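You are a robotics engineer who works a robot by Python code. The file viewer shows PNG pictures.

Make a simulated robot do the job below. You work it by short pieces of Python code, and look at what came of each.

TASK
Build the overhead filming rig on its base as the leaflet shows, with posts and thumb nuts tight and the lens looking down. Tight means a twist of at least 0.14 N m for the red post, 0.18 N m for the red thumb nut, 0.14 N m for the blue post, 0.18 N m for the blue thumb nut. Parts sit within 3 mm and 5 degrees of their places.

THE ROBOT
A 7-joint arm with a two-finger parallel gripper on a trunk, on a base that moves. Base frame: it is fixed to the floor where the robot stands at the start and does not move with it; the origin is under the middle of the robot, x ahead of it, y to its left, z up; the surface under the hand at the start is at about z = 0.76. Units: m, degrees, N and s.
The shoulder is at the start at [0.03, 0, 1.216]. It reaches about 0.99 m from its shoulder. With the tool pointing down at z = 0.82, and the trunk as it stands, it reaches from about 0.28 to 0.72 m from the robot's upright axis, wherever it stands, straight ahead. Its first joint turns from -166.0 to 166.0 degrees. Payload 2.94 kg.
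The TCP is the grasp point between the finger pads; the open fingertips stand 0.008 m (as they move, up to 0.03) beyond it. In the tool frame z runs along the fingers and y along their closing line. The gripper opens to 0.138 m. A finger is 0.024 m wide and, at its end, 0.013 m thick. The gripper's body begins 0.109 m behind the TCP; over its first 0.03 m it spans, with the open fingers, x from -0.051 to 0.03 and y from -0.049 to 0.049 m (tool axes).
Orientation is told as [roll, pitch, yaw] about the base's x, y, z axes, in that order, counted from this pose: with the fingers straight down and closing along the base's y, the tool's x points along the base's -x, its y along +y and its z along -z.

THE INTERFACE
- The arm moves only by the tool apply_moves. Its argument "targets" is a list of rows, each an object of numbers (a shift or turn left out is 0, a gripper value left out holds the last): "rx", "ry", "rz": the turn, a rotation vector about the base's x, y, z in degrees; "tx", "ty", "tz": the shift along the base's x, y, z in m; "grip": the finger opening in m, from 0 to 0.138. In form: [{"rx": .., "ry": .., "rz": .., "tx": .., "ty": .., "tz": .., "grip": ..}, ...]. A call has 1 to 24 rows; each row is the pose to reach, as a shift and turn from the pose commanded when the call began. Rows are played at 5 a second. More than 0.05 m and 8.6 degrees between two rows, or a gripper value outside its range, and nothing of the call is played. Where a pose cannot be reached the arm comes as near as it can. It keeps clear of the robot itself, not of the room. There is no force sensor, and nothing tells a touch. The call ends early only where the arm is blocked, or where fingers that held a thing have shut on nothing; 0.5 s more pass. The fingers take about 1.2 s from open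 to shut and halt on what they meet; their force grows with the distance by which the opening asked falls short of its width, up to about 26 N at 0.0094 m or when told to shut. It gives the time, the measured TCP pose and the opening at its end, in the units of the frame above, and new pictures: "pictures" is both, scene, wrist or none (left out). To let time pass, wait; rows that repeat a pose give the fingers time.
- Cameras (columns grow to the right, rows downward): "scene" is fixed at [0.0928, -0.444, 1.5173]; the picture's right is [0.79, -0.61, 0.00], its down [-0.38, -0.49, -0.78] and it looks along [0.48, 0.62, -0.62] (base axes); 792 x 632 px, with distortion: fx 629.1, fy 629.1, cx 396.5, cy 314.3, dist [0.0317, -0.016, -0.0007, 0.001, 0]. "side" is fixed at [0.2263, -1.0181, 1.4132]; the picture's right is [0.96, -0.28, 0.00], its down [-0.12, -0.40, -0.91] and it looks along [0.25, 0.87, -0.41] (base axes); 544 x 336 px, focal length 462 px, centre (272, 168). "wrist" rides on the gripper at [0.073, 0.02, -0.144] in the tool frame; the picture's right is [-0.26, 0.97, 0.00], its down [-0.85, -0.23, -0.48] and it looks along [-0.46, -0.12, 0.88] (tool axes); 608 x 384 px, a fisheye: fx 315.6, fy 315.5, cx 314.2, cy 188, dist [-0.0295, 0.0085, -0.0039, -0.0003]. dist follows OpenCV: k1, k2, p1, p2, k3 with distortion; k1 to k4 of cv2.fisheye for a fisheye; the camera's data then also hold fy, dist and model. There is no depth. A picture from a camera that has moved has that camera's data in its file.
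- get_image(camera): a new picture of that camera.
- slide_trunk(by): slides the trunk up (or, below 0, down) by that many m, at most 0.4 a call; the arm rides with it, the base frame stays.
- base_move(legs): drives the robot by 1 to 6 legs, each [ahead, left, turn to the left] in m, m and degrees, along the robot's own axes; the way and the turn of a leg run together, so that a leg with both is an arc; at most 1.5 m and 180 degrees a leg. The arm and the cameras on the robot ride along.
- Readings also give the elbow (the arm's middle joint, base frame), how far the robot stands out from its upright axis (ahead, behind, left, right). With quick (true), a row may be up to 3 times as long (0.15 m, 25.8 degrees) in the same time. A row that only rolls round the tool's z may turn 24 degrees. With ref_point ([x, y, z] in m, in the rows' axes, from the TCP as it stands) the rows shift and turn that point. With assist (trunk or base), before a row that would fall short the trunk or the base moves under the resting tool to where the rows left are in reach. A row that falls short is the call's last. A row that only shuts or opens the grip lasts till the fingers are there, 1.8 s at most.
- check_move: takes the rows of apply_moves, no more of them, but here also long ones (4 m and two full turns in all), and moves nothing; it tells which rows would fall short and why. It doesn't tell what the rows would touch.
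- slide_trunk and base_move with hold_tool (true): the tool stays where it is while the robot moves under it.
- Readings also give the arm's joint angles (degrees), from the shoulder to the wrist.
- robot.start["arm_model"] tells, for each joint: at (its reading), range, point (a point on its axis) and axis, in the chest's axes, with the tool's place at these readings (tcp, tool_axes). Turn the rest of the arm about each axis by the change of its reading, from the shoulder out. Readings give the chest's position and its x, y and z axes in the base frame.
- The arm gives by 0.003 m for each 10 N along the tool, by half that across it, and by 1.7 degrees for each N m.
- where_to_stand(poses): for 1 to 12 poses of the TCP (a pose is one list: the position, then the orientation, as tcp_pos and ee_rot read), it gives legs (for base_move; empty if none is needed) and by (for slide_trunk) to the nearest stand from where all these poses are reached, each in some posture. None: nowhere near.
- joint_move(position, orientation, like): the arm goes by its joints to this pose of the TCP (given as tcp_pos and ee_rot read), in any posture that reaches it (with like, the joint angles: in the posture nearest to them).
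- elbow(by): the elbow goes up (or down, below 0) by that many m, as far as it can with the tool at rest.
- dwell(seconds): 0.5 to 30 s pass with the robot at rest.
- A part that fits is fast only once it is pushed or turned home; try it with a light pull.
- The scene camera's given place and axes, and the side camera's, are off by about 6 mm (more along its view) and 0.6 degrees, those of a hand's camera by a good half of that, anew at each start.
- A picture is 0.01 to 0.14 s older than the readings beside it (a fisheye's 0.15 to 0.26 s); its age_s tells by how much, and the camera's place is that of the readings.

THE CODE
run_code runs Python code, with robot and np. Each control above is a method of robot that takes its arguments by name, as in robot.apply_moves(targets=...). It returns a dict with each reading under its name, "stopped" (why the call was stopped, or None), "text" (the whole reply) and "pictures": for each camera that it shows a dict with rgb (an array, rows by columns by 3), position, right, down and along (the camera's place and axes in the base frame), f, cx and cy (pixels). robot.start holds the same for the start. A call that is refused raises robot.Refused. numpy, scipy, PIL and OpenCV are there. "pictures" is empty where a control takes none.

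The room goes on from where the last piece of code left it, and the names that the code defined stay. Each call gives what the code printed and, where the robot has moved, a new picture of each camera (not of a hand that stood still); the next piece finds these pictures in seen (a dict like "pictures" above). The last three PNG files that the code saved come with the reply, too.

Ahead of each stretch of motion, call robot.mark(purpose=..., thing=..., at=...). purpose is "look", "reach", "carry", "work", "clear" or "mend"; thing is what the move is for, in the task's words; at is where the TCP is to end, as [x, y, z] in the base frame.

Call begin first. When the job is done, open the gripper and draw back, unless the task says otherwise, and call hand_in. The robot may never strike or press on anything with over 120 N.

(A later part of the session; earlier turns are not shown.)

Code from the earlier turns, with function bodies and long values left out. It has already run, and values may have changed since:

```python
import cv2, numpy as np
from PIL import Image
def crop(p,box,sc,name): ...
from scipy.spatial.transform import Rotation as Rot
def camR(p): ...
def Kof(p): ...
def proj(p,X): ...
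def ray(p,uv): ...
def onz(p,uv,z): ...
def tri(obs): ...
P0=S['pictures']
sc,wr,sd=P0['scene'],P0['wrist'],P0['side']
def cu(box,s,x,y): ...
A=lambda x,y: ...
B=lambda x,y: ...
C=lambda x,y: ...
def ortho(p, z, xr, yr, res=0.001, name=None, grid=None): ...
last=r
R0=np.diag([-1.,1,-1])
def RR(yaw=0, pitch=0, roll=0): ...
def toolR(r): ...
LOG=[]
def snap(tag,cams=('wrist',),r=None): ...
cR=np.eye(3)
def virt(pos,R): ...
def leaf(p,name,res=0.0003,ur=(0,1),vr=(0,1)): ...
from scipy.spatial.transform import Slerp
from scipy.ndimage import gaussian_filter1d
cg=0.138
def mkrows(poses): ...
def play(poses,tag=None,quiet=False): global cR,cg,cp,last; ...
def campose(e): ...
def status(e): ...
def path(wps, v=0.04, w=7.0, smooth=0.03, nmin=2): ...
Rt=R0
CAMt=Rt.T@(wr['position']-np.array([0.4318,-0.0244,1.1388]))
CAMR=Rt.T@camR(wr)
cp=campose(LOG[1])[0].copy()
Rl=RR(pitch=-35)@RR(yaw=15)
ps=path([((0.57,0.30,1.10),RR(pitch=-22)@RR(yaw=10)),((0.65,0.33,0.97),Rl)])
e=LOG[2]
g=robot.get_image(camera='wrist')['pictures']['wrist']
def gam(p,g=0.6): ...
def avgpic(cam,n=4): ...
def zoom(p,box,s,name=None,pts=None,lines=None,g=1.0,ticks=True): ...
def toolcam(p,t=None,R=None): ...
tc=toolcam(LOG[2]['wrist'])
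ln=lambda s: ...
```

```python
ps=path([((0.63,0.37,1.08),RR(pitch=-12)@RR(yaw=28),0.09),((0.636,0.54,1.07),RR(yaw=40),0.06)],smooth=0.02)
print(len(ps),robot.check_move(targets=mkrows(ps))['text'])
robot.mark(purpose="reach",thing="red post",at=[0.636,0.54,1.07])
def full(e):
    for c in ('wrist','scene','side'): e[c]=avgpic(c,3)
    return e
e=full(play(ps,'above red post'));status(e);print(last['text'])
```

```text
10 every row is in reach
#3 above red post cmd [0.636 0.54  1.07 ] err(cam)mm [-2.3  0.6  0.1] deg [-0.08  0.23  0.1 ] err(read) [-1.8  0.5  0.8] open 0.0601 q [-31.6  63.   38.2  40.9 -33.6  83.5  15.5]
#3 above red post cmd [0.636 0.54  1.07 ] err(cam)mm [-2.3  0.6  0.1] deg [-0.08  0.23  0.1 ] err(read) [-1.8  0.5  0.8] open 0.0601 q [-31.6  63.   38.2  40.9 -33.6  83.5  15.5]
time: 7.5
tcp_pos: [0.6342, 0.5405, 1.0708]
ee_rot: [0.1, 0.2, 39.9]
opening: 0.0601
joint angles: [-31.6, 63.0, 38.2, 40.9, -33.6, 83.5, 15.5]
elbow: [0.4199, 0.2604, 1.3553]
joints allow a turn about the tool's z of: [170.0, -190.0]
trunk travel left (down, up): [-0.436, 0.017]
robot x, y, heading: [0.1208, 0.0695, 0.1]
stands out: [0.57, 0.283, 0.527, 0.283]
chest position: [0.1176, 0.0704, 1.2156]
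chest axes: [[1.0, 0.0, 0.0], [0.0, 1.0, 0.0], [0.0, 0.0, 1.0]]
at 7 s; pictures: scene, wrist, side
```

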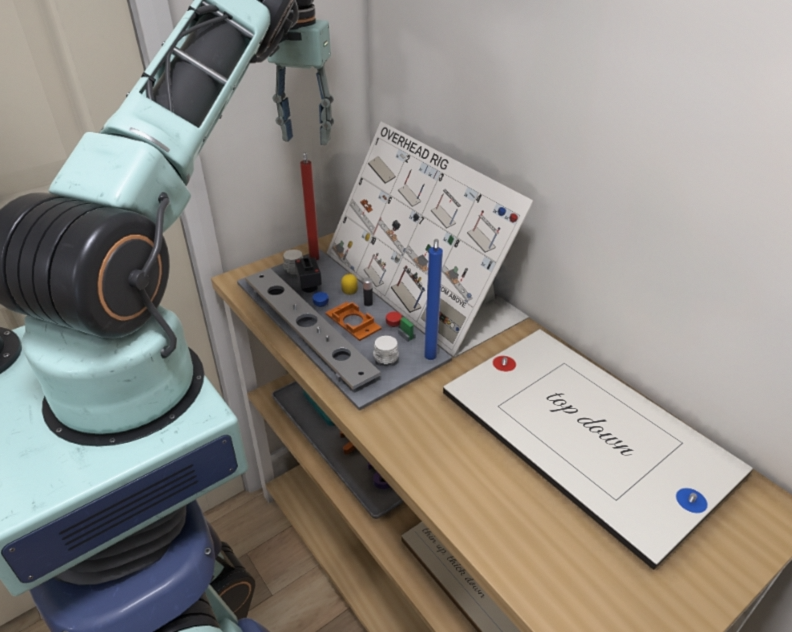

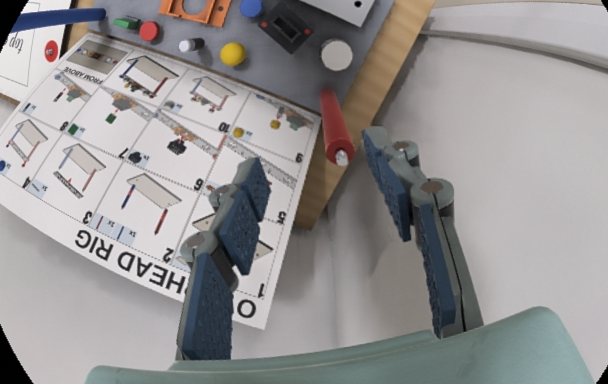

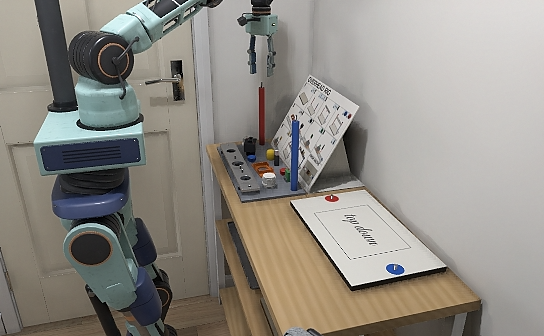

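```python
off=np.array([-0.0014,0.0004,0.0009])
cp=cp+off
for e in LOG[1:]: e['cmd']=(e['cmd'][0]+off,e['cmd'][1])
LOG[0]['cmd']=(np.array([0.4318,-0.0244,1.1388]),np.eye(3))
from scipy.ndimage import map_coordinates
class TD(dict):
    used=None
    def __getitem__(s,k):
        if s.used is not None: s.used.add(k)
        return dict.__getitem__(s,k)
PAR=TD();PRI={}
def addp(n,v,sig):
    PAR[n]=np.array(v,float);PRI[n]=(np.array(v,float),np.broadcast_to(np.array(sig,float),np.shape(v)).copy())
d2r=np.pi/180
rv2=lambda v:cv2.Rodrigues(np.array(v,float))[0]
Rz=lambda a:np.array([[np.cos(a),-np.sin(a),0],[np.sin(a),np.cos(a),0],[0,0,1]])
addp('wm',np.zeros(6),[.004]*3+[.5*d2r]*3);addp('scenem',np.zeros(6),[.008]*3+[.8*d2r]*3);addp('sidem',np.zeros(6),[.008]*3+[.8*d2r]*3)
addp('wi',np.zeros(3),[0.001,0.5,0.5]);addp('scenei',np.zeros(3),[0.001,0.5,0.5]);addp('sidei',np.zeros(3),[0.001,0.5,0.5])
def tpose(k):
    n='d%d'%k
    if n not in PAR: addp(n,np.zeros(6),[.0004]*3+[.06*d2r]*3)
    d=PAR[n];c,R=LOG[k]['cmd']
    return c+d[:3],rv2(d[3:])@R@R0
def cam(k,c='wrist',pose=None):
    p=dict(LOG[k][c])
    if c=='wrist':
        P,Rt=tpose(k) if pose is None else pose;m=PAR['wm'];pos=P+Rt@(np.array([0.073,0.02,-0.144])+m[:3]);M=Rt@rv2(m[3:])@CAMR;i=PAR['wi']
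    else:
        m=PAR[c+'m'];pos=P0[c]['position']+m[:3];M=rv2(m[3:])@FIXR[c];i=PAR[c+'i']
    p.update(position=pos,right=M[:,0],down=M[:,1],along=M[:,2],M=M,f=p['f']*(1+i[0]),fy=p.get('fy',p['f'])*(1+i[0]),cx=p['cx']+i[1],cy=p['cy']+i[2]);return p
FIXR={c:camR(P0[c]) for c in ('scene','side')}
_camR=camR
def camR(p): return np.stack([p['right'],p['down'],p['along']],1) if 'M' in p else _camR(p)
def proj(p,X):
    X=np.atleast_2d(np.array(X,float)); Xc=(X-p['position'])@camR(p)
    if p.get('model')=='fisheye':
        r=np.hypot(Xc[:,0],Xc[:,1]); th=np.arctan2(r,Xc[:,2]); k=p['dist'];t2=np.minimum(th,1.4)**2
        s=th*(1+t2*(k[0]+t2*(k[1]+t2*(k[2]+t2*k[3]))))/np.maximum(r,1e-12);x=Xc[:,0]*s;y=Xc[:,1]*s
    else:
        k=p.get('dist',np.zeros(5));a=Xc[:,0]/Xc[:,2];b=Xc[:,1]/Xc[:,2];r2=a*a+b*b;s=1+r2*(k[0]+r2*(k[1]+r2*k[4]))
        x=a*s+2*k[2]*a*b+k[3]*(r2+2*a*a);y=b*s+k[2]*(r2+2*b*b)+2*k[3]*a*b
    return np.stack([p['f']*x+p['cx'],p.get('fy',p['f'])*y+p['cy']],1)
# edge primitives: return points and points a little along the edge
def seg(a,b,n,m=0.05):
    a=np.array(a,float);b=np.array(b,float);t=np.linspace(m,1-m,n)[:,None];X=a+t*(b-a);return X,X+(b-a)*1e-3
def circ(c,r,n,R=np.eye(3),a0=0,a1=2*np.pi):
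    t=a0+(a1-a0)*(np.arange(n)+.5)/n;f=lambda t:np.array(c)+r*(np.outer(np.cos(t),R[:,0])+np.outer(np.sin(t),R[:,1]));return f(t),f(t+1e-3)
def axframe(a,b,C):
    z=(b-a)/np.linalg.norm(b-a);v=C-a;v=v-z*(v@z);d=np.linalg.norm(v);x=v/d;return np.stack([x,np.cross(z,x),z],1),d
def cylsil(a,b,r,C,n,m=0.03):
    F,d=axframe(a,b,C);c=min(r/d,.99);s=np.sqrt(1-c*c);o1=r*(c*F[:,0]+s*F[:,1]);o2=r*(c*F[:,0]-s*F[:,1])
    return cat([seg(a+o1,b+o1,n,m),seg(b+o2,a+o2,n,m)])
def cat(L): return np.vstack([l[0] for l in L]),np.vstack([l[1] for l in L])
def rect(c,R,hx,hy,nx,ny,m=0.05):
    K=[np.array(c)+R@np.array([sx*hx,sy*hy,0]) for sx,sy in((1,-1),(1,1),(-1,1),(-1,-1))]
    return cat([seg(K[i],K[(i+1)%4],(ny,nx)[i%2],m) for i in range(4)])
FE={};COL={}
# edges run counter-clockwise seen from the camera; COL tests (inside, outside) colours
lum=lambda c:c.mean(-1)
isred=lambda c:(c[...,0]>1.6*c[...,1])&(c[...,0]>1.6*c[...,2])&(c[...,1]<1.35*c[...,2]+6)
isblue=lambda c:(c[...,2]>1.7*c[...,0])&(c[...,2]>1.45*c[...,1])&(c[...,2]>55)
iswood=lambda c:(c[...,0]>1.3*c[...,2])&(c[...,0]<1.5*c[...,1])&(c[...,0]>1.1*c[...,1])
isgrey=lambda c:(c.max(-1)-c.min(-1)<0.2*c.max(-1))
addp('board',[0.723,-0.107,0.778,1.0*d2r],[.02,.02,.02,.05]);addp('boardsz',[0.12,0.2,0.175,0.02],[.0005,.0005,.003,.002])
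def boardF(): b=PAR['board'];return b[:3],Rz(b[3])
def stud(s): c,R=boardF();return c+R[:,1]*s*PAR['boardsz'][2]
FE['board']=lambda k,C:rect(*boardF(),*PAR['boardsz'][:2],25,40);COL['board']=lambda i,o:isgrey(i)&(lum(i)>110)&(lum(i)>lum(o)+35)
FE['rdisc']=lambda k,C:circ(stud(1),PAR['boardsz'][3],40);COL['rdisc']=lambda i,o:isred(i)&isgrey(o)&(lum(o)>90)
FE['bdisc']=lambda k,C:circ(stud(-1),PAR['boardsz'][3],40);COL['bdisc']=lambda i,o:isblue(i)&isgrey(o)&(lum(o)>90)
addp('bar',[0.503,0.356,0.795,0],[.02,.02,.02,.05]);addp('barsz',[0.029,0.192,0.12,0.0165,0.0195,0.0045],[.003]*6)
def barF(): b=PAR['bar'];return b[:3],Rz(b[3])
def barholes(c,R):
    s=PAR['barsz'];return cat([circ(c+R[:,1]*y,r,30,R) for y,r in((-s[2],s[3]),(0,s[4]),(s[2],s[3]))])
def barends(c,R):
    return cat([circ(c+R[:,1]*y*PAR['boardsz'][2],PAR['barsz'][5],12,R) for y in(-1,1)])
FE['bar']=lambda k,C:rect(*barF(),*PAR['barsz'][:2],8,40);COL['bar']=lambda i,o:isgrey(i)&(lum(i)>lum(o)+8)
FE['barholes']=lambda k,C:barholes(*barF());COL['barholes']=lambda i,o:isgrey(o)&(lum(o)>lum(i)+12)
FE['barends']=lambda k,C:barends(*barF());COL['barends']=COL['barholes']
addp('rpost',[0.637,0.540],.02);addp('bpost',[0.638,0.165],.02);addp('postsz',[0.01,0.767,0.23],[.002,.01,.01])
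def postE(a,b,C,r):
    F,d=axframe(a,b,C)
    return cat([cylsil(a,b,r,C,30),circ(a,r,10,F,-1.2,1.2),circ(b,r,5,F,1.6,2.4),circ(b,r,5,F,-2.4,-1.6)])
def traypost(n):
    def f(k,C):
        r,z,L=PAR['postsz'];a=np.r_[PAR[n],z];return postE(a,a+[0,0,L],C,r)
    return f
FE['rpost']=traypost('rpost');COL['rpost']=lambda i,o:isred(i)&~isred(o)
FE['bpost']=traypost('bpost');COL['bpost']=lambda i,o:isblue(i)&~isblue(o)
OBS={};PTS={};MASK={}
def samp(im,uv): return np.stack([map_coordinates(im[...,c],[uv[...,1],uv[...,0]],order=3,mode='nearest',prefilter=False) for c in range(3)],-1)
def measure(k,c,fn,rad=3,io=2.0,thr=5,sig=0.5):
    p=cam(k,c);im=p['rgb'].astype(float);X,X2=FE[fn](k,p['position']);u=proj(p,X);t=proj(p,X2)-u;t/=np.linalg.norm(t,axis=1,keepdims=True)+1e-15
    n=np.stack([-t[:,1],t[:,0]],1) # outward
    H,W=im.shape[:2];ok=(u[:,0]>3)&(u[:,0]<W-4)&(u[:,1]>3)&(u[:,1]<H-4)
    if c=='wrist': ok&=np.hypot(u[:,0]-314,u[:,1]-188)<305
    if (k,c,fn) in MASK: ok&=MASK[(k,c,fn)](u,np.arange(len(u)))
    h=0.25;s=np.arange(-rad-io,rad+io+1e-9,h);V=samp(im,u[:,None]+s[None,:,None]*n[:,None]);j=int(io/h)
    G=np.linalg.norm(V[:,j+2:len(s)-j+2]-V[:,j-2:len(s)-j-2],axis=2)/np.sqrt(3);ss=s[j:len(s)-j]
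    good=COL[fn](V[:,:len(s)-2*j],V[:,2*j:])
    pk=np.zeros_like(good);pk[:,1:-1]=(G[:,1:-1]>=G[:,:-2])&(G[:,1:-1]>G[:,2:])
    Sc=np.where(good&pk&(G>thr),G*np.exp(-0.5*(ss/rad)**2*2),0);b=np.clip(Sc.argmax(1),1,len(ss)-2);ok&=Sc.max(1)>0
    ii=np.arange(len(u));g0,g1,g2=G[ii,b-1],G[ii,b],G[ii,b+1];dd=ss[b]+h*np.clip(0.5*(g0-g2)/(g0-2*g1+g2-1e-9),-1,1)
    idx=np.where(ok)[0]
    if len(idx)<4: OBS.pop((k,c,fn),None);return 0
    OBS[(k,c,fn)]=(idx,(u+dd[:,None]*n)[idx],n[idx],sig);return len(idx)
def resid(key):
    k,c,fn=key;p=cam(k,c)
    if key in PTS:
        f,uv,sig=PTS[key];return (proj(p,f(k))-uv).ravel()/sig
    idx,m,n,sig=OBS[key];X,_=FE[fn](k,p['position']);return ((proj(p,X[idx])-m)*n).sum(1)/sig
def solve(keys=None,free=None,it=5,cauchy=1.5,show=()):
    keys=list(OBS)+list(PTS) if keys is None else [k for k in keys if k in OBS or k in PTS];dep={}
    for key in keys:
        PAR.used=set();resid(key);dep[key]=[n for n in PAR.used if free is None or n in free];PAR.used=None
    names=sorted({n for d in dep.values() for n in d});o={};N=0
    for n in names:o[n]=N;N+=len(PAR[n])
    for _ in range(it):
        Hs=np.zeros((N,N));gs=np.zeros(N)
        for key in keys:
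            if not dep[key]: continue
            r=resid(key);J=[];ix=[]
            for n in dep[key]:
                v=PAR[n]
                for i in range(len(v)):
                    v[i]+=1e-6;J.append((resid(key)-r)/1e-6);v[i]-=1e-6;ix.append(o[n]+i)
            J=np.array(J).T;w=1/(1+(r/(cauchy*(3 if key in PTS else 1)))**2);Hs[np.ix_(ix,ix)]+=J.T@(J*w[:,None]);gs[ix]+=J.T@(w*r)
        for n in names:
            m,s=PRI[n];ix=np.arange(o[n],o[n]+len(m));Hs[ix,ix]+=1/s**2;gs[ix]+=(PAR[n]-m)/s**2
        dx=-np.linalg.solve(Hs,gs)
        for n in names: PAR[n]=PAR[n]+dx[o[n]:o[n]+len(PAR[n])]
    sd_=np.sqrt(np.diag(np.linalg.inv(Hs)))
    for n in (names if show=='all' else show):
        if n in o: print(n,(PAR[n]*1e3).round(2),'+-',(sd_[o[n]:o[n]+len(PAR[n])]*1e3).round(2))
def report(keys=None):
    print('; '.join('%d%s %s n%d %.2f'%(k[0],k[1][:2],k[2],len(resid(k)),np.median(np.abs(resid(k)))*(OBS.get(k) or PTS.get(k))[-1]) for k in (keys or list(OBS)+list(PTS)) if k in OBS or k in PTS))
def over(k,c,box,s,name=None,fns=None,g=0.8,meas=True,lines=None):
    p=cam(k,c);fns=fns if fns is not None else [q[2] for q in OBS if q[:2]==(k,c)]
    box=[int(max(0,round(b))) for b in box];im=zoom(p,box,s,g=g,lines=lines)
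    tf=lambda uv:(((np.atleast_2d(uv)-box[:2]+.5)*s-.5)*16).round().astype(int)
    for fn in fns:
        for q in tf(proj(p,FE[fn](k,p['position'])[0])): cv2.circle(im,tuple(q),18,(0,255,0),-1,cv2.LINE_AA,4)
        if meas and (k,c,fn) in OBS:
            for q in tf(OBS[(k,c,fn)][1]): cv2.circle(im,tuple(q),14,(255,0,255),-1,cv2.LINE_AA,4)
    if name: Image.fromarray(im).save(name)
    return im
views=[(0,'wrist'),(1,'wrist'),(2,'wrist'),(3,'wrist'),(3,'scene'),(3,'side')]
for rad,cy in((7,8),(4,3),(2,1.5),(1.5,1.5)):
    for k,c in views:
        for fn in FE:
            if rad>3 and fn in('barends',): continue
            measure(k,c,fn,rad)
    solve(cauchy=cy,show='all' if rad==1.5 else ())
report()
over(1,'wrist',(130,0,608,280),3,'a.png');over(3,'scene',(220,130,770,580),2.6,'b.png');over(3,'wrist',(0,0,420,220),3.5,'c.png');
```

```text
bar [503.65 369.03 786.47  -3.08] +- [0.74 1.39 1.09 1.82]
barsz [ 28.17 192.76 116.57  16.01  19.54   4.23] +- [0.07 0.27 0.19 0.08 0.11 0.12]
board [ 725.   -101.4   774.27   22.4 ] +- [1.05 1.91 1.1  1.83]
boardsz [120.5  200.65 175.78  19.95] +- [0.16 0.22 0.2  0.07]
bpost [637.6  173.15] +- [0.79 1.65]
d0 [-0.07  0.29 -0.24  0.13 -0.04  1.46] +- [0.33 0.33 0.31 0.72 0.79 0.64]
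d1 [ 0.03 -0.18  0.12 -0.23 -0.11  1.45] +- [0.33 0.3  0.29 0.72 0.81 0.63]
d2 [0.01 0.21 0.25 0.59 0.24 0.82] +- [0.39 0.32 0.38 0.89 0.84 0.78]
d3 [ 0.05 -0.33 -0.12 -0.63 -0.45 -3.23] +- [0.39 0.36 0.34 0.87 0.9  0.73]
postsz [ 10.47 766.92 220.65] +- [0.04 1.1  0.39]
rpost [638.71 564.74] +- [0.92 1.52]
scenei [  -0.28  182.48 -124.17] +- [  0.93 465.85 479.83]
scenem [-7.59 -1.61 -1.41 -0.93 -5.87  5.53] +- [1.8  1.64 1.47 0.9  1.11 1.85]
sidei [ -0.15  86.41 -53.64] +- [  0.96 489.85 491.21]
sidem [-0.91 -4.74  0.57 -0.69 -3.94  2.68] +- [2.73 2.24 2.06 1.38 1.33 2.07]
wi [ -0.8  -24.34 389.37] +- [  0.77 421.61 322.65]
wm [ 0.86 -0.6   4.62 -7.07 -5.31  0.28] +- [0.92 1.43 0.97 1.5  1.3  1.83]
0wr board n128 0.12; 0wr rdisc n40 0.14; 0wr bdisc n40 0.17; 0wr bar n88 0.10; 0wr barholes n90 0.10; 0wr rpost n30 0.07; 0wr bpost n43 0.11; 1wr board n116 0.09; 1wr rdisc n40 0.12; 1wr bar n87 0.10; 1wr barholes n90 0.09; 1wr rpost n42 0.11; 1wr bpost n67 0.50; 2wr board n41 0.10; 2wr bpost n62 0.31; 3wr board n8 0.47; 3wr rdisc n38 0.10; 3wr bar n12 0.11; 3wr bpost n30 0.08; 3sc board n128 0.12; 3sc rdisc n38 0.22; 3sc bdisc n40 0.33; 3sc bar n81 0.11; 3sc barholes n90 0.10; 3sc rpost n74 0.23; 3sc bpost n80 0.15; 3si board n125 0.09; 3si rdisc n31 0.17; 3si bdisc n36 0.16; 3si bar n80 0.15; 3si barholes n89 0.10; 3si rpost n80 0.08; 3si bpost n80 0.20; 3wr rpost n65 0.52; 0wr barends n24 0.12; 1wr barends n24 0.09; 2wr rpost n23 0.13; 3wr barends n6 0.10; 3sc barends n24 0.10; 3si barends n6 1.05
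at 7 s; pictures: a.png, b.png, c.png
```

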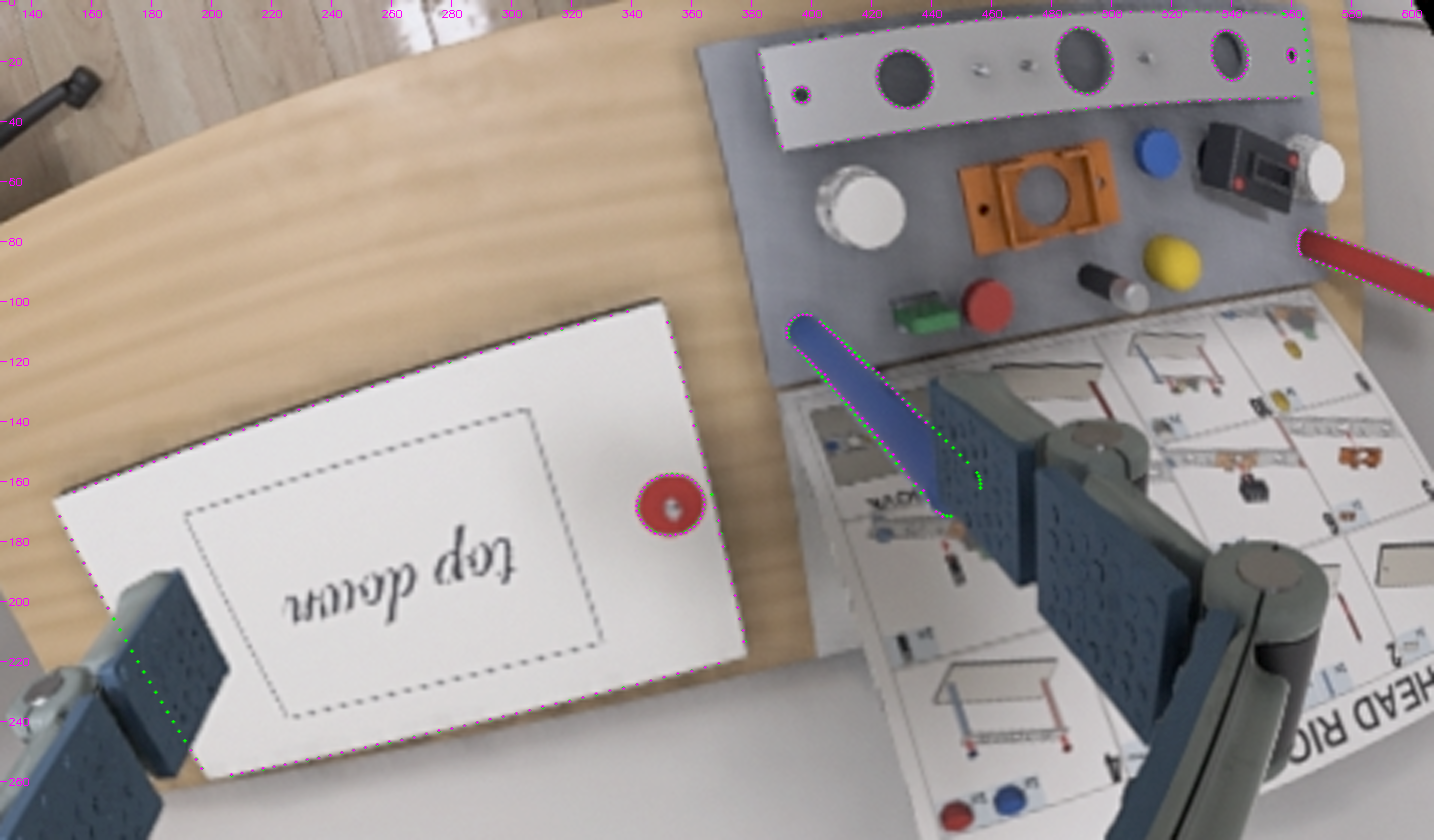

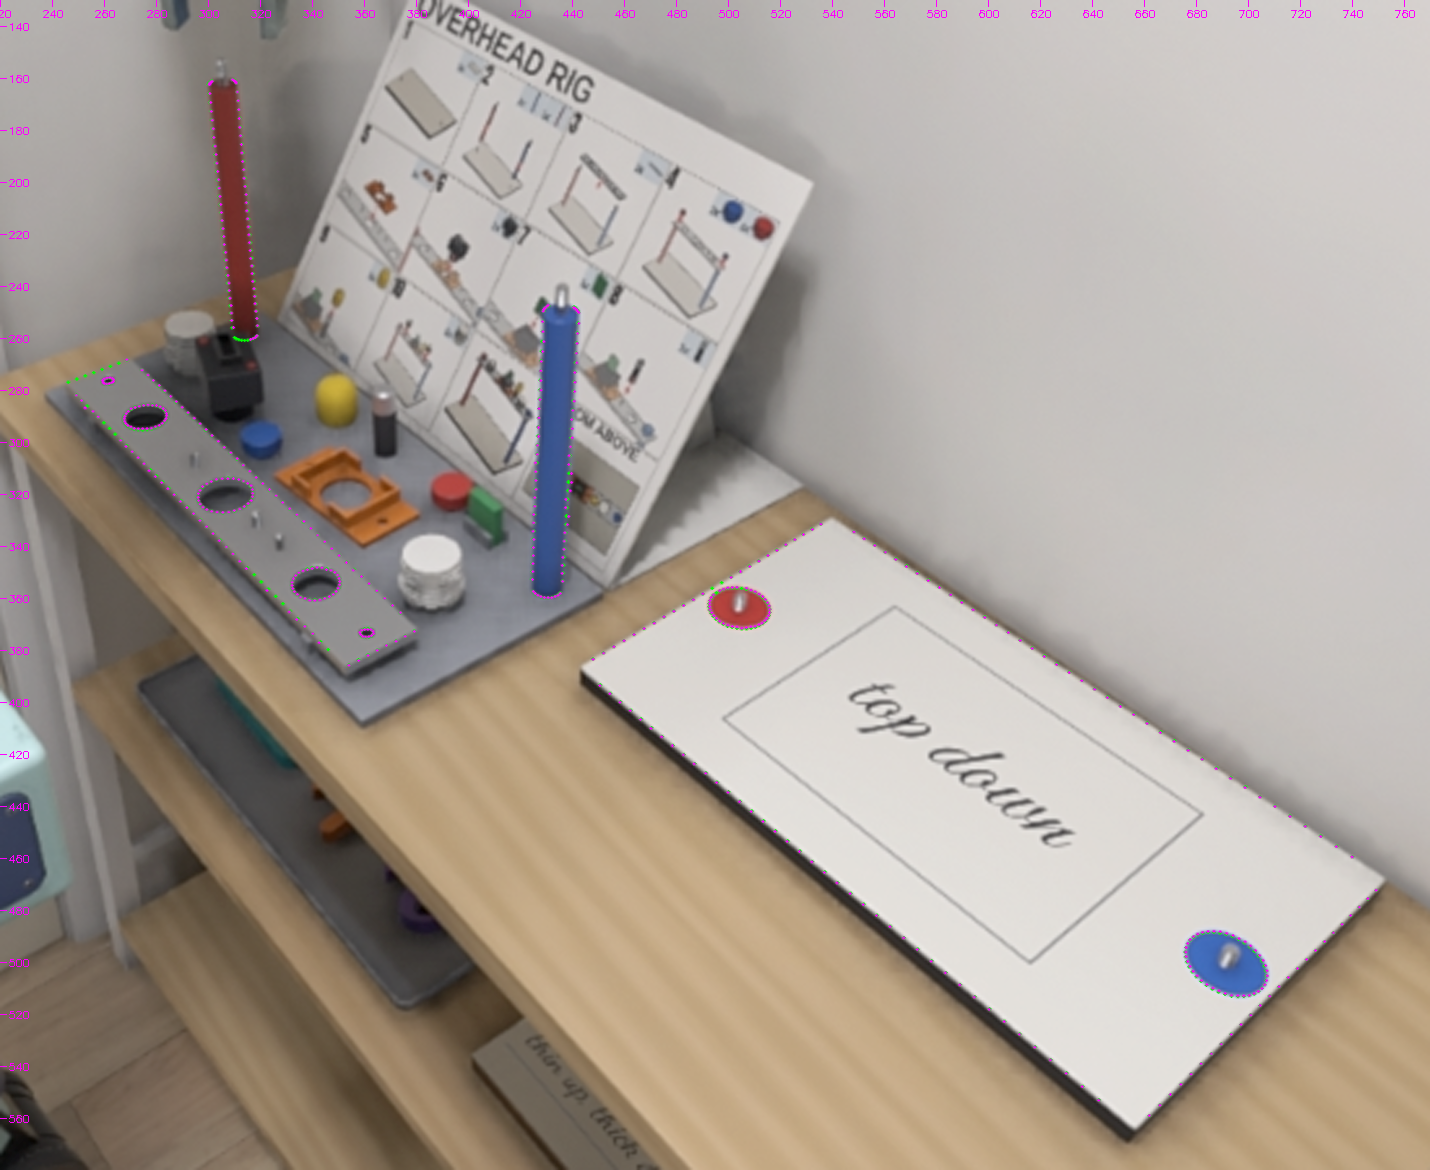

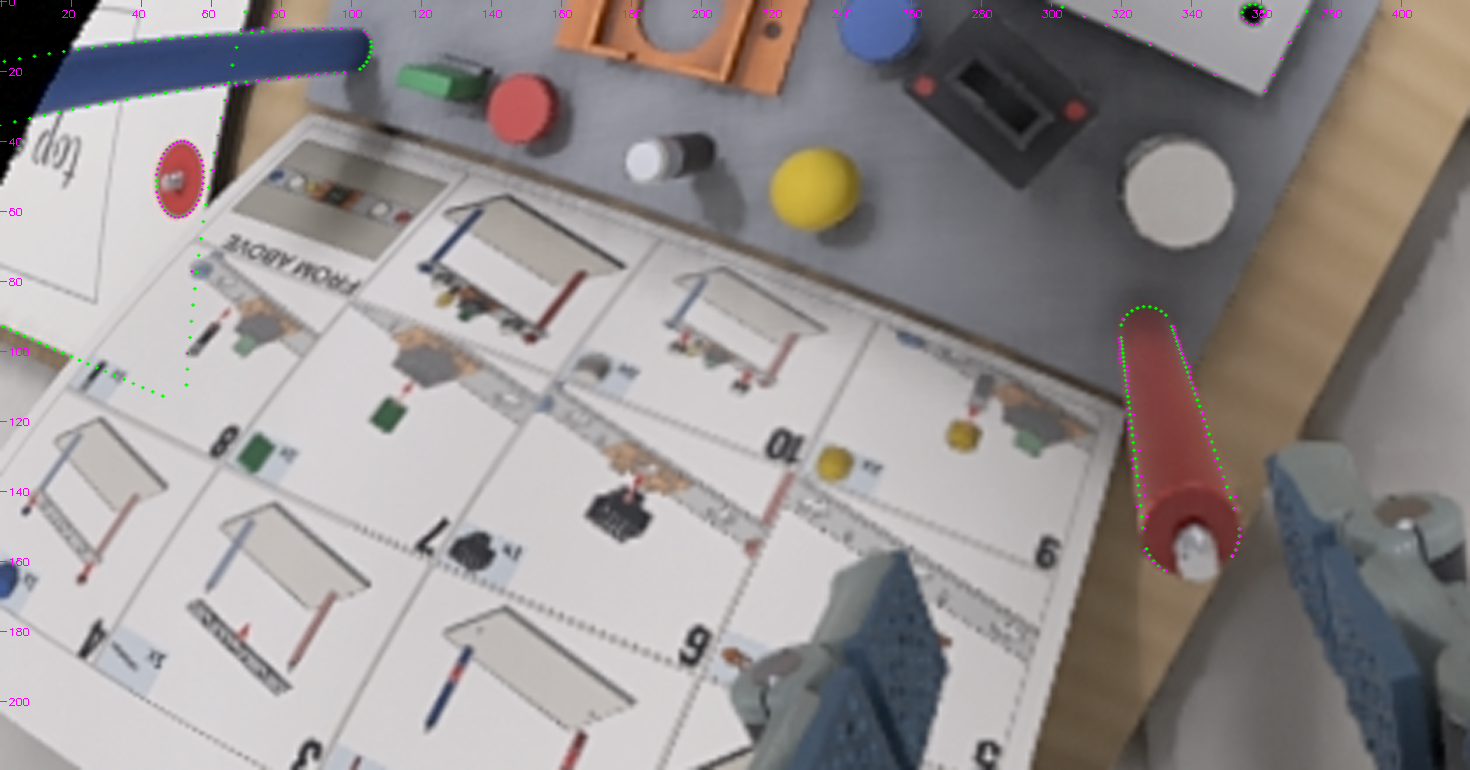

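```python
def resid(key):
    k,c,fn=key;p=cam(k,c)
    if key in PTS:
        f,uv,sig=PTS[key];return (proj(p,f(k))-uv).ravel()/sig
    idx,m,n,sig=OBS[key];X,_=FE[fn](k,p['position']);b='b_'+c+fn
    if b not in PAR: addp(b,[0.],0.25)
    return (((proj(p,X[idx])-m)*n).sum(1)+PAR[b][0])/sig
addp('tip138',[0.012,0.069,0.008],[.0005,.001,.001])
def tips(n):
    def f(k):
        P,Rt=tpose(k);a,b,c=PAR[n];return P+np.array([(a,-b,c),(-a,-b,c),(a,b,c),(-a,b,c)])@Rt.T
    return f
PTS[(2,'wrist','tips')]=(tips('tip138'),np.array([(189.3,189.0),(206.0,222.7),(439.0,126.5),(442.5,166)]),0.5)
MASK[(1,'wrist','bpost')]=lambda u,i:u[:,0]<436;MASK[(0,'wrist','bpost')]=lambda u,i:u[:,0]<0
MASK[(3,'wrist','board')]=lambda u,i:(u[:,0]<20)|((u[:,1]>30)&(u[:,1]<58))
def remeasure(keys=None,rad=1.5):
    for key in list(keys or OBS): measure(*key,rad)
for _ in range(2):
    remeasure();solve()
solve(show=[n for n in PAR if n[:2]!='b_']);report()
tc=cam(3,pose=(np.zeros(3),np.eye(3)))
ln=lambda s,z:proj(tc,[(0.012,s*.03,z-0.03),(0.012,s*.03,z),(-0.012,s*.03,z),(-0.012,s*.03,z-0.03)])
zoom(tc,(200,110,460,260),5,'a.png',lines=[ln(-1,0.026),ln(1,0.026)],g=0.6);
P,Rt=tpose(3)
L3=lambda c:[proj(cam(3,c),P+np.array([(0.012,s*.03,-.004),(0.012,s*.03,.026),(-0.012,s*.03,.026),(-0.012,s*.03,-.004)])@Rt.T) for s in(-1,1)]
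zoom(LOG[3]['scene'],(250,10,360,180),6,'b.png',lines=L3('scene'),g=0.7);zoom(LOG[3]['side'],(225,0,300,110),8,'c.png',lines=L3('side'),g=0.7);
```

```text
wm [-0.96 -1.46  3.44 -6.79 -4.62  0.39] +- [0.46 0.25 0.81 1.53 1.3  1.12]
scenem [-6.99 -2.59 -0.22 -0.92 -6.03  5.31] +- [1.32 1.25 1.37 0.9  1.21 1.1 ]
sidem [-1.   -5.87  1.3  -0.48 -4.83  2.33] +- [2.02 1.77 2.02 1.39 1.44 1.5 ]
wi [ -1.15  -9.72 642.71] +- [  0.76 428.61 325.23]
scenei [ -0.14 247.22 -24.52] +- [  0.94 468.29 480.83]
sidei [ -0.14  90.97 -38.28] +- [  0.96 491.02 491.96]
board [ 725.95 -102.21  775.45   22.17] +- [0.77 0.5  0.83 1.03]
boardsz [120.6  200.78 175.84  19.92] +- [0.23 0.25 0.19 0.21]
bar [504.73 368.54 787.51  -2.96] +- [0.57 0.36 0.85 0.99]
barsz [ 28.18 192.99 116.66  16.24  19.78   4.25] +- [0.29 0.36 0.17 0.26 0.28 0.29]
rpost [639.67 563.87] +- [0.63 0.44]
bpost [638.58 172.4 ] +- [0.62 0.33]
postsz [ 11.   767.89 221.29] +- [0.09 0.85 0.39]
d0 [-0.03  0.3  -0.06  0.39 -0.12  1.48] +- [0.33 0.33 0.31 0.72 0.8  0.63]
d1 [ 0.13 -0.1   0.17 -0.03 -0.07  1.41] +- [0.31 0.3  0.29 0.71 0.81 0.62]
d2 [ 0.08  0.32  0.05  0.6  -0.37  0.31] +- [0.36 0.3  0.35 0.76 0.82 0.78]
d3 [-0.17 -0.52 -0.16 -0.87  0.13 -3.28] +- [0.35 0.35 0.34 0.85 0.88 0.73]
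tip138 [11.83 70.38  8.15] +- [0.16 0.44 0.85]
0wr board n127 0.11; 0wr rdisc n40 0.13; 0wr bdisc n40 0.13; 0wr bar n88 0.10; 0wr barholes n90 0.10; 0wr rpost n30 0.08; 1wr board n117 0.09; 1wr rdisc n40 0.12; 1wr bar n87 0.07; 1wr barholes n90 0.07; 1wr rpost n42 0.14; 1wr bpost n55 0.43; 2wr board n42 0.07; 2wr bpost n61 0.10; 3wr board n4 0.56; 3wr rdisc n38 0.10; 3wr bar n12 0.11; 3wr bpost n30 0.12; 3sc board n128 0.13; 3sc rdisc n38 0.22; 3sc bdisc n40 0.32; 3sc bar n81 0.10; 3sc barholes n90 0.09; 3sc rpost n74 0.08; 3sc bpost n80 0.16; 3si board n125 0.09; 3si rdisc n32 0.15; 3si bdisc n36 0.11; 3si bar n80 0.12; 3si barholes n89 0.10; 3si rpost n80 0.10; 3si bpost n80 0.18; 3wr rpost n67 0.38; 0wr barends n24 0.11; 1wr barends n24 0.09; 2wr rpost n56 0.09; 3wr barends n6 0.05; 3sc barends n24 0.10; 3si barends n6 1.05; 2wr tips n8 0.11
at 7 s; pictures: a.png, b.png, c.png
```

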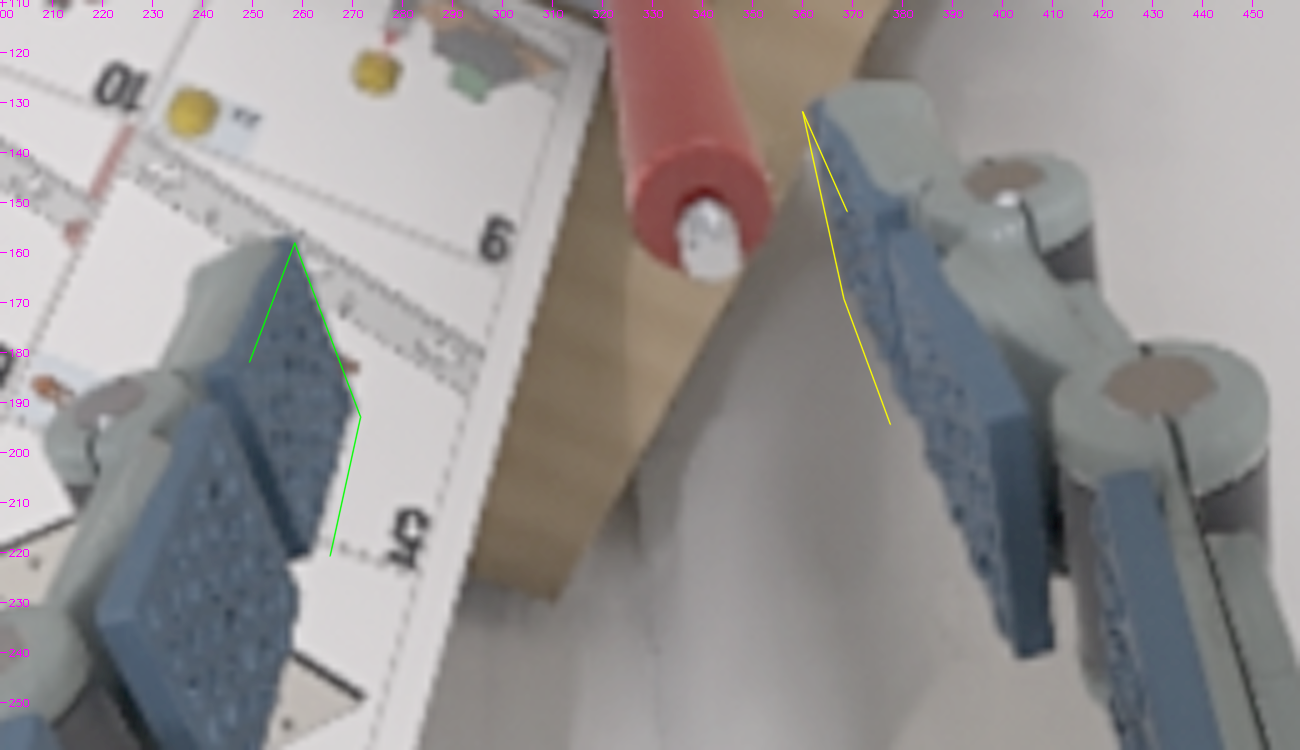

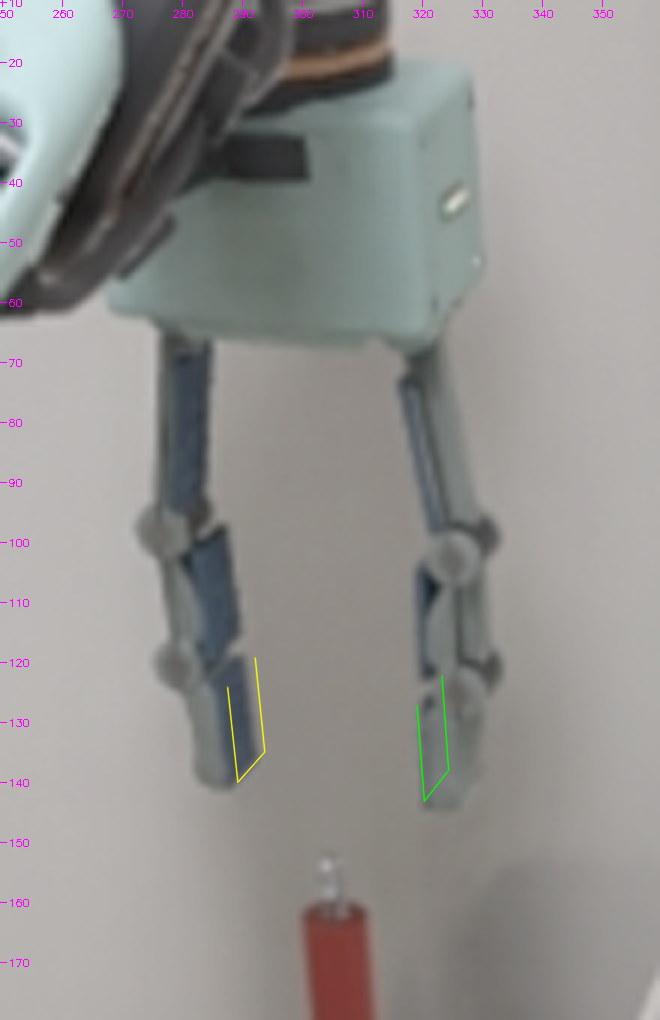

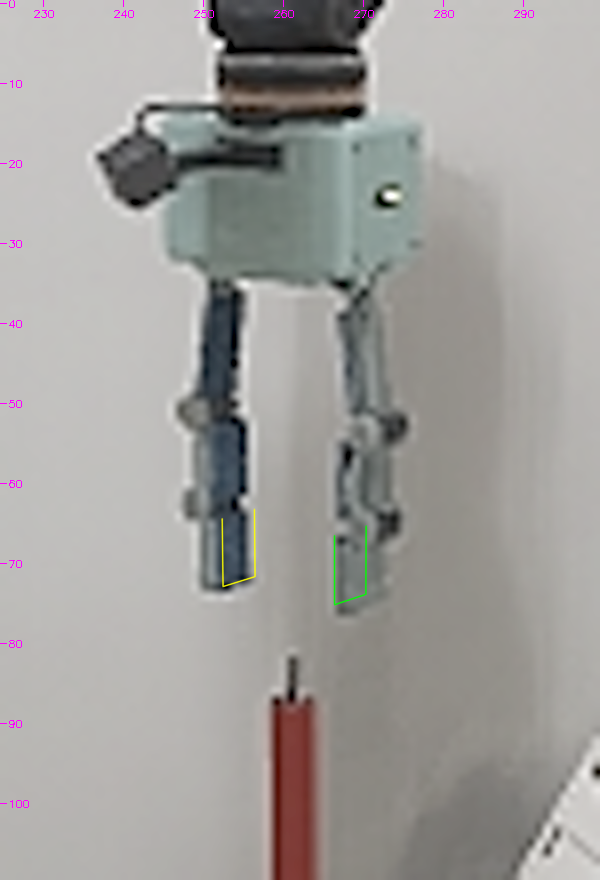

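```python
g=np.r_[PAR['rpost'],0.95]
robot.mark(purpose="reach",thing="red post",at=g.round(3).tolist())
e=full(play(path([(np.r_[g[:2],1.045],RR(40),0.055),(g,RR(40),0.04)],v=0.025,smooth=0.008),'at red post'))
k=len(LOG)-1
for fn in ('rpost','bar','barends'): measure(k,'wrist',fn,3)
solve();remeasure();solve(show=['wm','rpost','postsz','d%d'%k]);report([q for q in OBS if q[0]==k])
P,Rt=tpose(k);print('post in tool',Rt.T@(np.r_[PAR['rpost'],0.95]-P))
over(k,'wrist',(200,40,460,330),4,'a.png');
```

```text
#4 at red post cmd [0.6397 0.5639 0.95  ] err(cam)mm [ 0.6 -2.8  0.8] deg [-0.07  0.15  0.08] err(read) [-0.5 -0.8  0. ] open 0.0395 q [-35.   74.8  34.7  35.9 -34.5  75.5  15.1]
wm [-0.95 -1.49  2.98 -6.9  -4.45  0.09] +- [0.45 0.24 0.76 1.46 1.29 1.07]
rpost [639.16 563.36] +- [0.55 0.37]
postsz [ 10.95 768.38 221.  ] +- [0.08 0.82 0.37]
d4 [ 0.3   0.45  0.35  0.24  0.04 -0.  ] +- [0.32 0.29 0.37 0.81 0.98 1.05]
4wr rpost n57 0.31
post in tool [ 0.0012 -0.0002  0.0004]
at 9 s; pictures: scene, wrist, side, a.png
```

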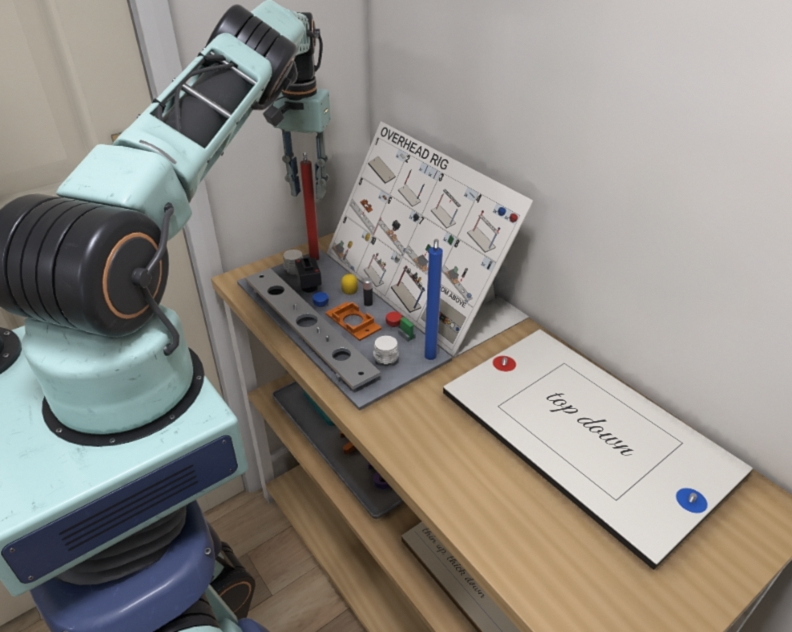

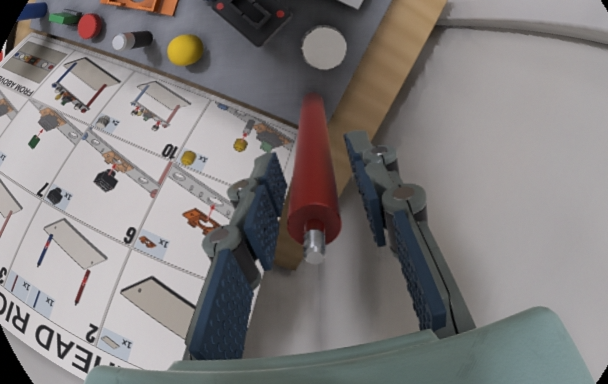

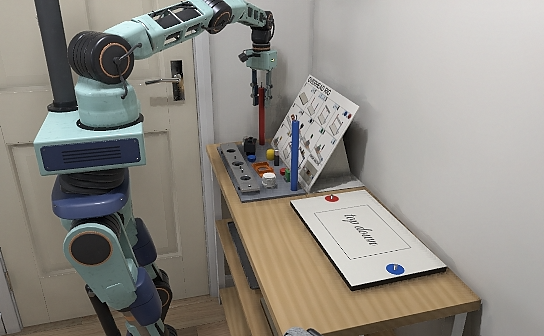

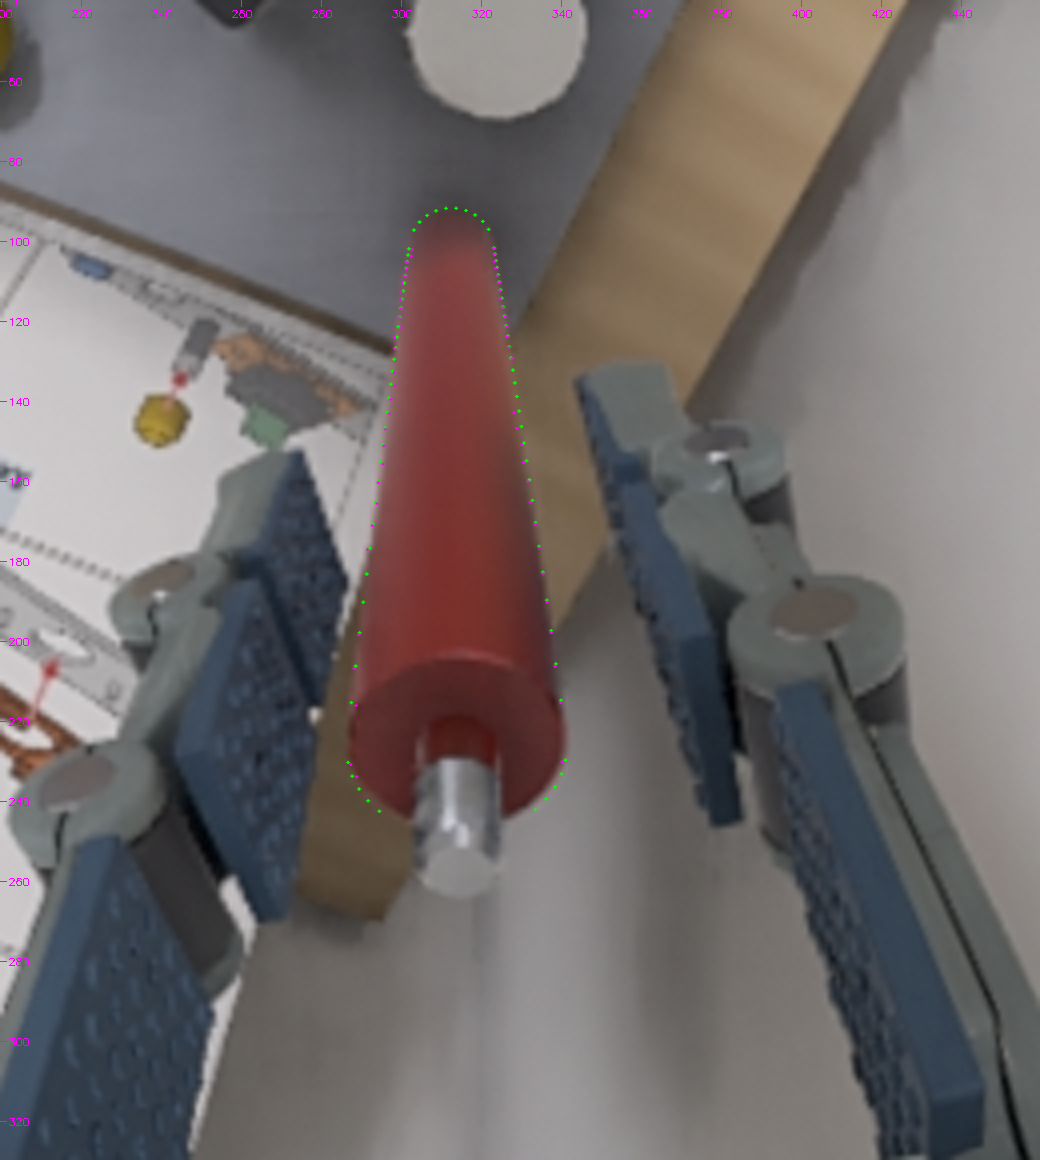

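```python
g=cp+(RR(40)@R0)@np.array([0.001,0,0])
play([(g,RR(40),0.032)],quiet=True);LOG.pop()
e=full(play([(g,RR(40),0.0)],'red post gripped'))
assert 0.015<e['opening']<0.024
s=stud(1);print(s)
tgt=np.r_[s[:2],1.01]
robot.mark(purpose="carry",thing="red post",at=tgt.round(3).tolist())
ps=path([(g+[0,0,0.05],RR(40)),(g+[0,0,0.115],RR(40)),((0.57,0.36,1.07),RR(70)),((0.555,0.12,1.07),RR(105)),((0.65,0.06,1.065),RR(130)),(np.r_[s[:2],1.05],RR(150)),(tgt,RR(150))],v=0.045,w=8,smooth=0.02)
print(len(ps),robot.check_move(targets=mkrows(ps[:24]))['text'])
e=full(play(ps,'red post over stud'));print(last['text'])
```

```text
#5 red post gripped cmd [0.6389 0.5632 0.95  ] err(cam)mm [-0.6 -0.7 -0.9] deg [-0.    0.16  0.03] err(read) [ 0.8 -0.3  1.1] open 0.0219 q [-35.1  74.8  34.7  35.9 -34.5  75.5  15.2]
[0.7217 0.0736 0.7759]
21 every row is in reach
#6 red post over stud cmd [0.7217 0.0736 1.01  ] err(cam)mm [-0.8 -4.4  0.5] deg [-0.16 -0.21  0.17] err(read) [-0.6 -0.1  1. ] open 0.0219 q [  33.9   57.5   58.4   83.1  -50.9   67.9 -118.2]
time: 15.9
tcp_pos: [0.7211, 0.0735, 1.011]
ee_rot: [-0.1, 0.1, 150.2]
opening: 0.0219
joint angles: [33.9, 57.5, 58.4, 83.1, -50.9, 67.9, -118.2]
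elbow: [0.4247, -0.0806, 1.3973]
joints allow a turn about the tool's z of: [360.0, -60.0]
trunk travel left (down, up): [-0.436, 0.017]
robot x, y, heading: [0.1208, 0.0695, 0.1]
stands out: [0.679, 0.283, 0.283, 0.283]
chest position: [0.1177, 0.0703, 1.2156]
chest axes: [[1.0, 0.0, -0.0001], [0.0, 1.0, 0.0001], [0.0001, -0.0001, 1.0]]
at 16 s; pictures: scene, wrist, side
```

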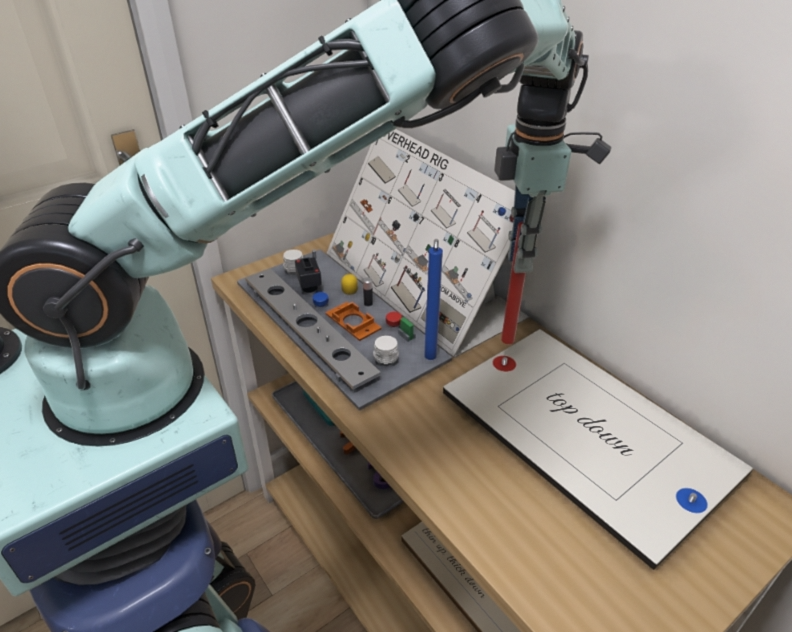

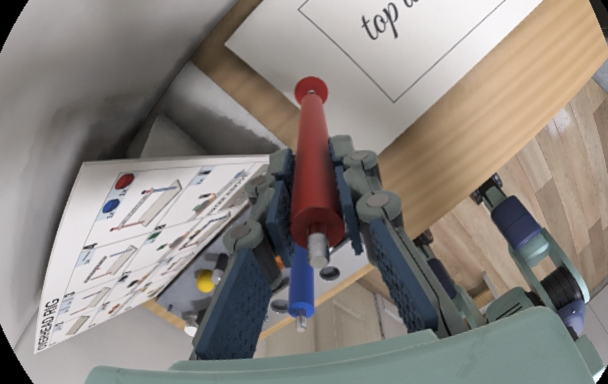

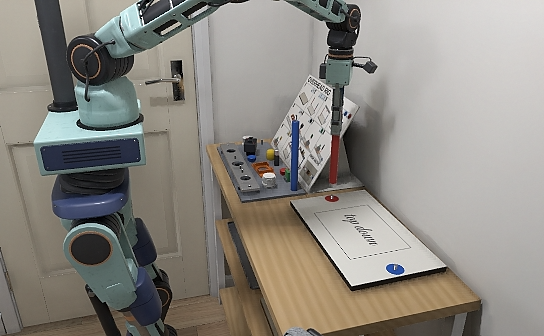

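```python
def status(e):
    c,cr=e['cmd'];R=Rot.from_euler('xyz',e['rot'],degrees=True).as_matrix()
    print('#%d'%([id(x) for x in LOG].index(id(e))),e['tag'],'cmd',c,'err mm',((e['tcp']-c)*1e3).round(1),'deg',Rot.from_matrix(R@cr.T).as_rotvec(degrees=True).round(2),'open',e['opening'],'q',e['q'])
def heldpost(n):
    def f(k,C):
        a,b=heldends(n,k);return postE(a,b,C,PAR['postsz'][0])
    return f
def heldends(n,k):
    P,Rt=tpose(k);h=PAR[n];L=PAR['postsz'][2];return P+Rt@h[:3],P+Rt@np.array([h[3],h[4],h[2]-L])
addp('hr',[0,0,0.182,0,0],0.004);FE['hr']=heldpost('hr');COL['hr']=COL['rpost']
k=6
MASK[(6,'wrist','hr')]=lambda u,i:((u[:,1]>108)&(u[:,1]<135))|(u[:,1]>195)
MASK[(6,'scene','hr')]=lambda u,i:u[:,1]>275;MASK[(6,'side','hr')]=lambda u,i:u[:,1]>137
MASK[(6,'wrist','rdisc')]=lambda u,i:u[:,1]<101
MASK[(6,'wrist','bpost')]=lambda u,i:u[:,1]>255
for rad,cy in((4,3),(2,1.5),(1.5,1.5)):
    for c in('wrist','scene','side'): measure(k,c,'hr',rad)
    for fn in('board','rdisc','bpost'): measure(k,'wrist',fn,rad)
    solve(cauchy=cy,it=3,show=['wm','board','boardsz','postsz','hr','d6','bpost'] if rad==1.5 else ())
report([q for q in OBS if q[0]==k])
a,b=heldends('hr',k);print('bottom-stud',(a-stud(1))*1e3,'top-stud',(b-stud(1))*1e3)
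over(k,'wrist',(210,20,420,345),3.5,'a.png');over(k,'scene',(470,230,560,385),7,'b.png',['hr','rdisc']);over(k,'side',(305,120,365,210),10,'c.png',['hr','rdisc']);
```

```text
wm [-1.1  -1.71  2.8  -8.64 -5.31 -0.09] +- [0.34 0.21 0.66 1.41 1.15 0.97]
board [ 726.41 -101.74  774.76   22.27] +- [0.38 0.37 0.7  0.87]
boardsz [120.33 200.61 175.83  19.99] +- [0.2  0.22 0.16 0.17]
postsz [ 11.   767.63 220.82] +- [0.07 0.73 0.35]
hr [  0.26  -0.63 182.1   -0.55   0.68] +- [0.36 0.31 0.76 0.41 0.19]
d6 [-0.34 -0.1   1.45 -1.73  2.12 -1.25] +- [0.36 0.32 0.3  0.91 0.9  0.79]
bpost [638.78 172.37] +- [0.28 0.25]
6wr hr n24 0.16; 6sc hr n44 0.21; 6si hr n48 0.22; 6wr board n55 0.12; 6wr rdisc n28 0.18; 6wr bpost n24 0.30
bottom-stud [-1.0114 -0.4448 54.5782] top-stud [ -1.9045  -0.7891 275.4029]
at 16 s; pictures: a.png, b.png, c.png
```

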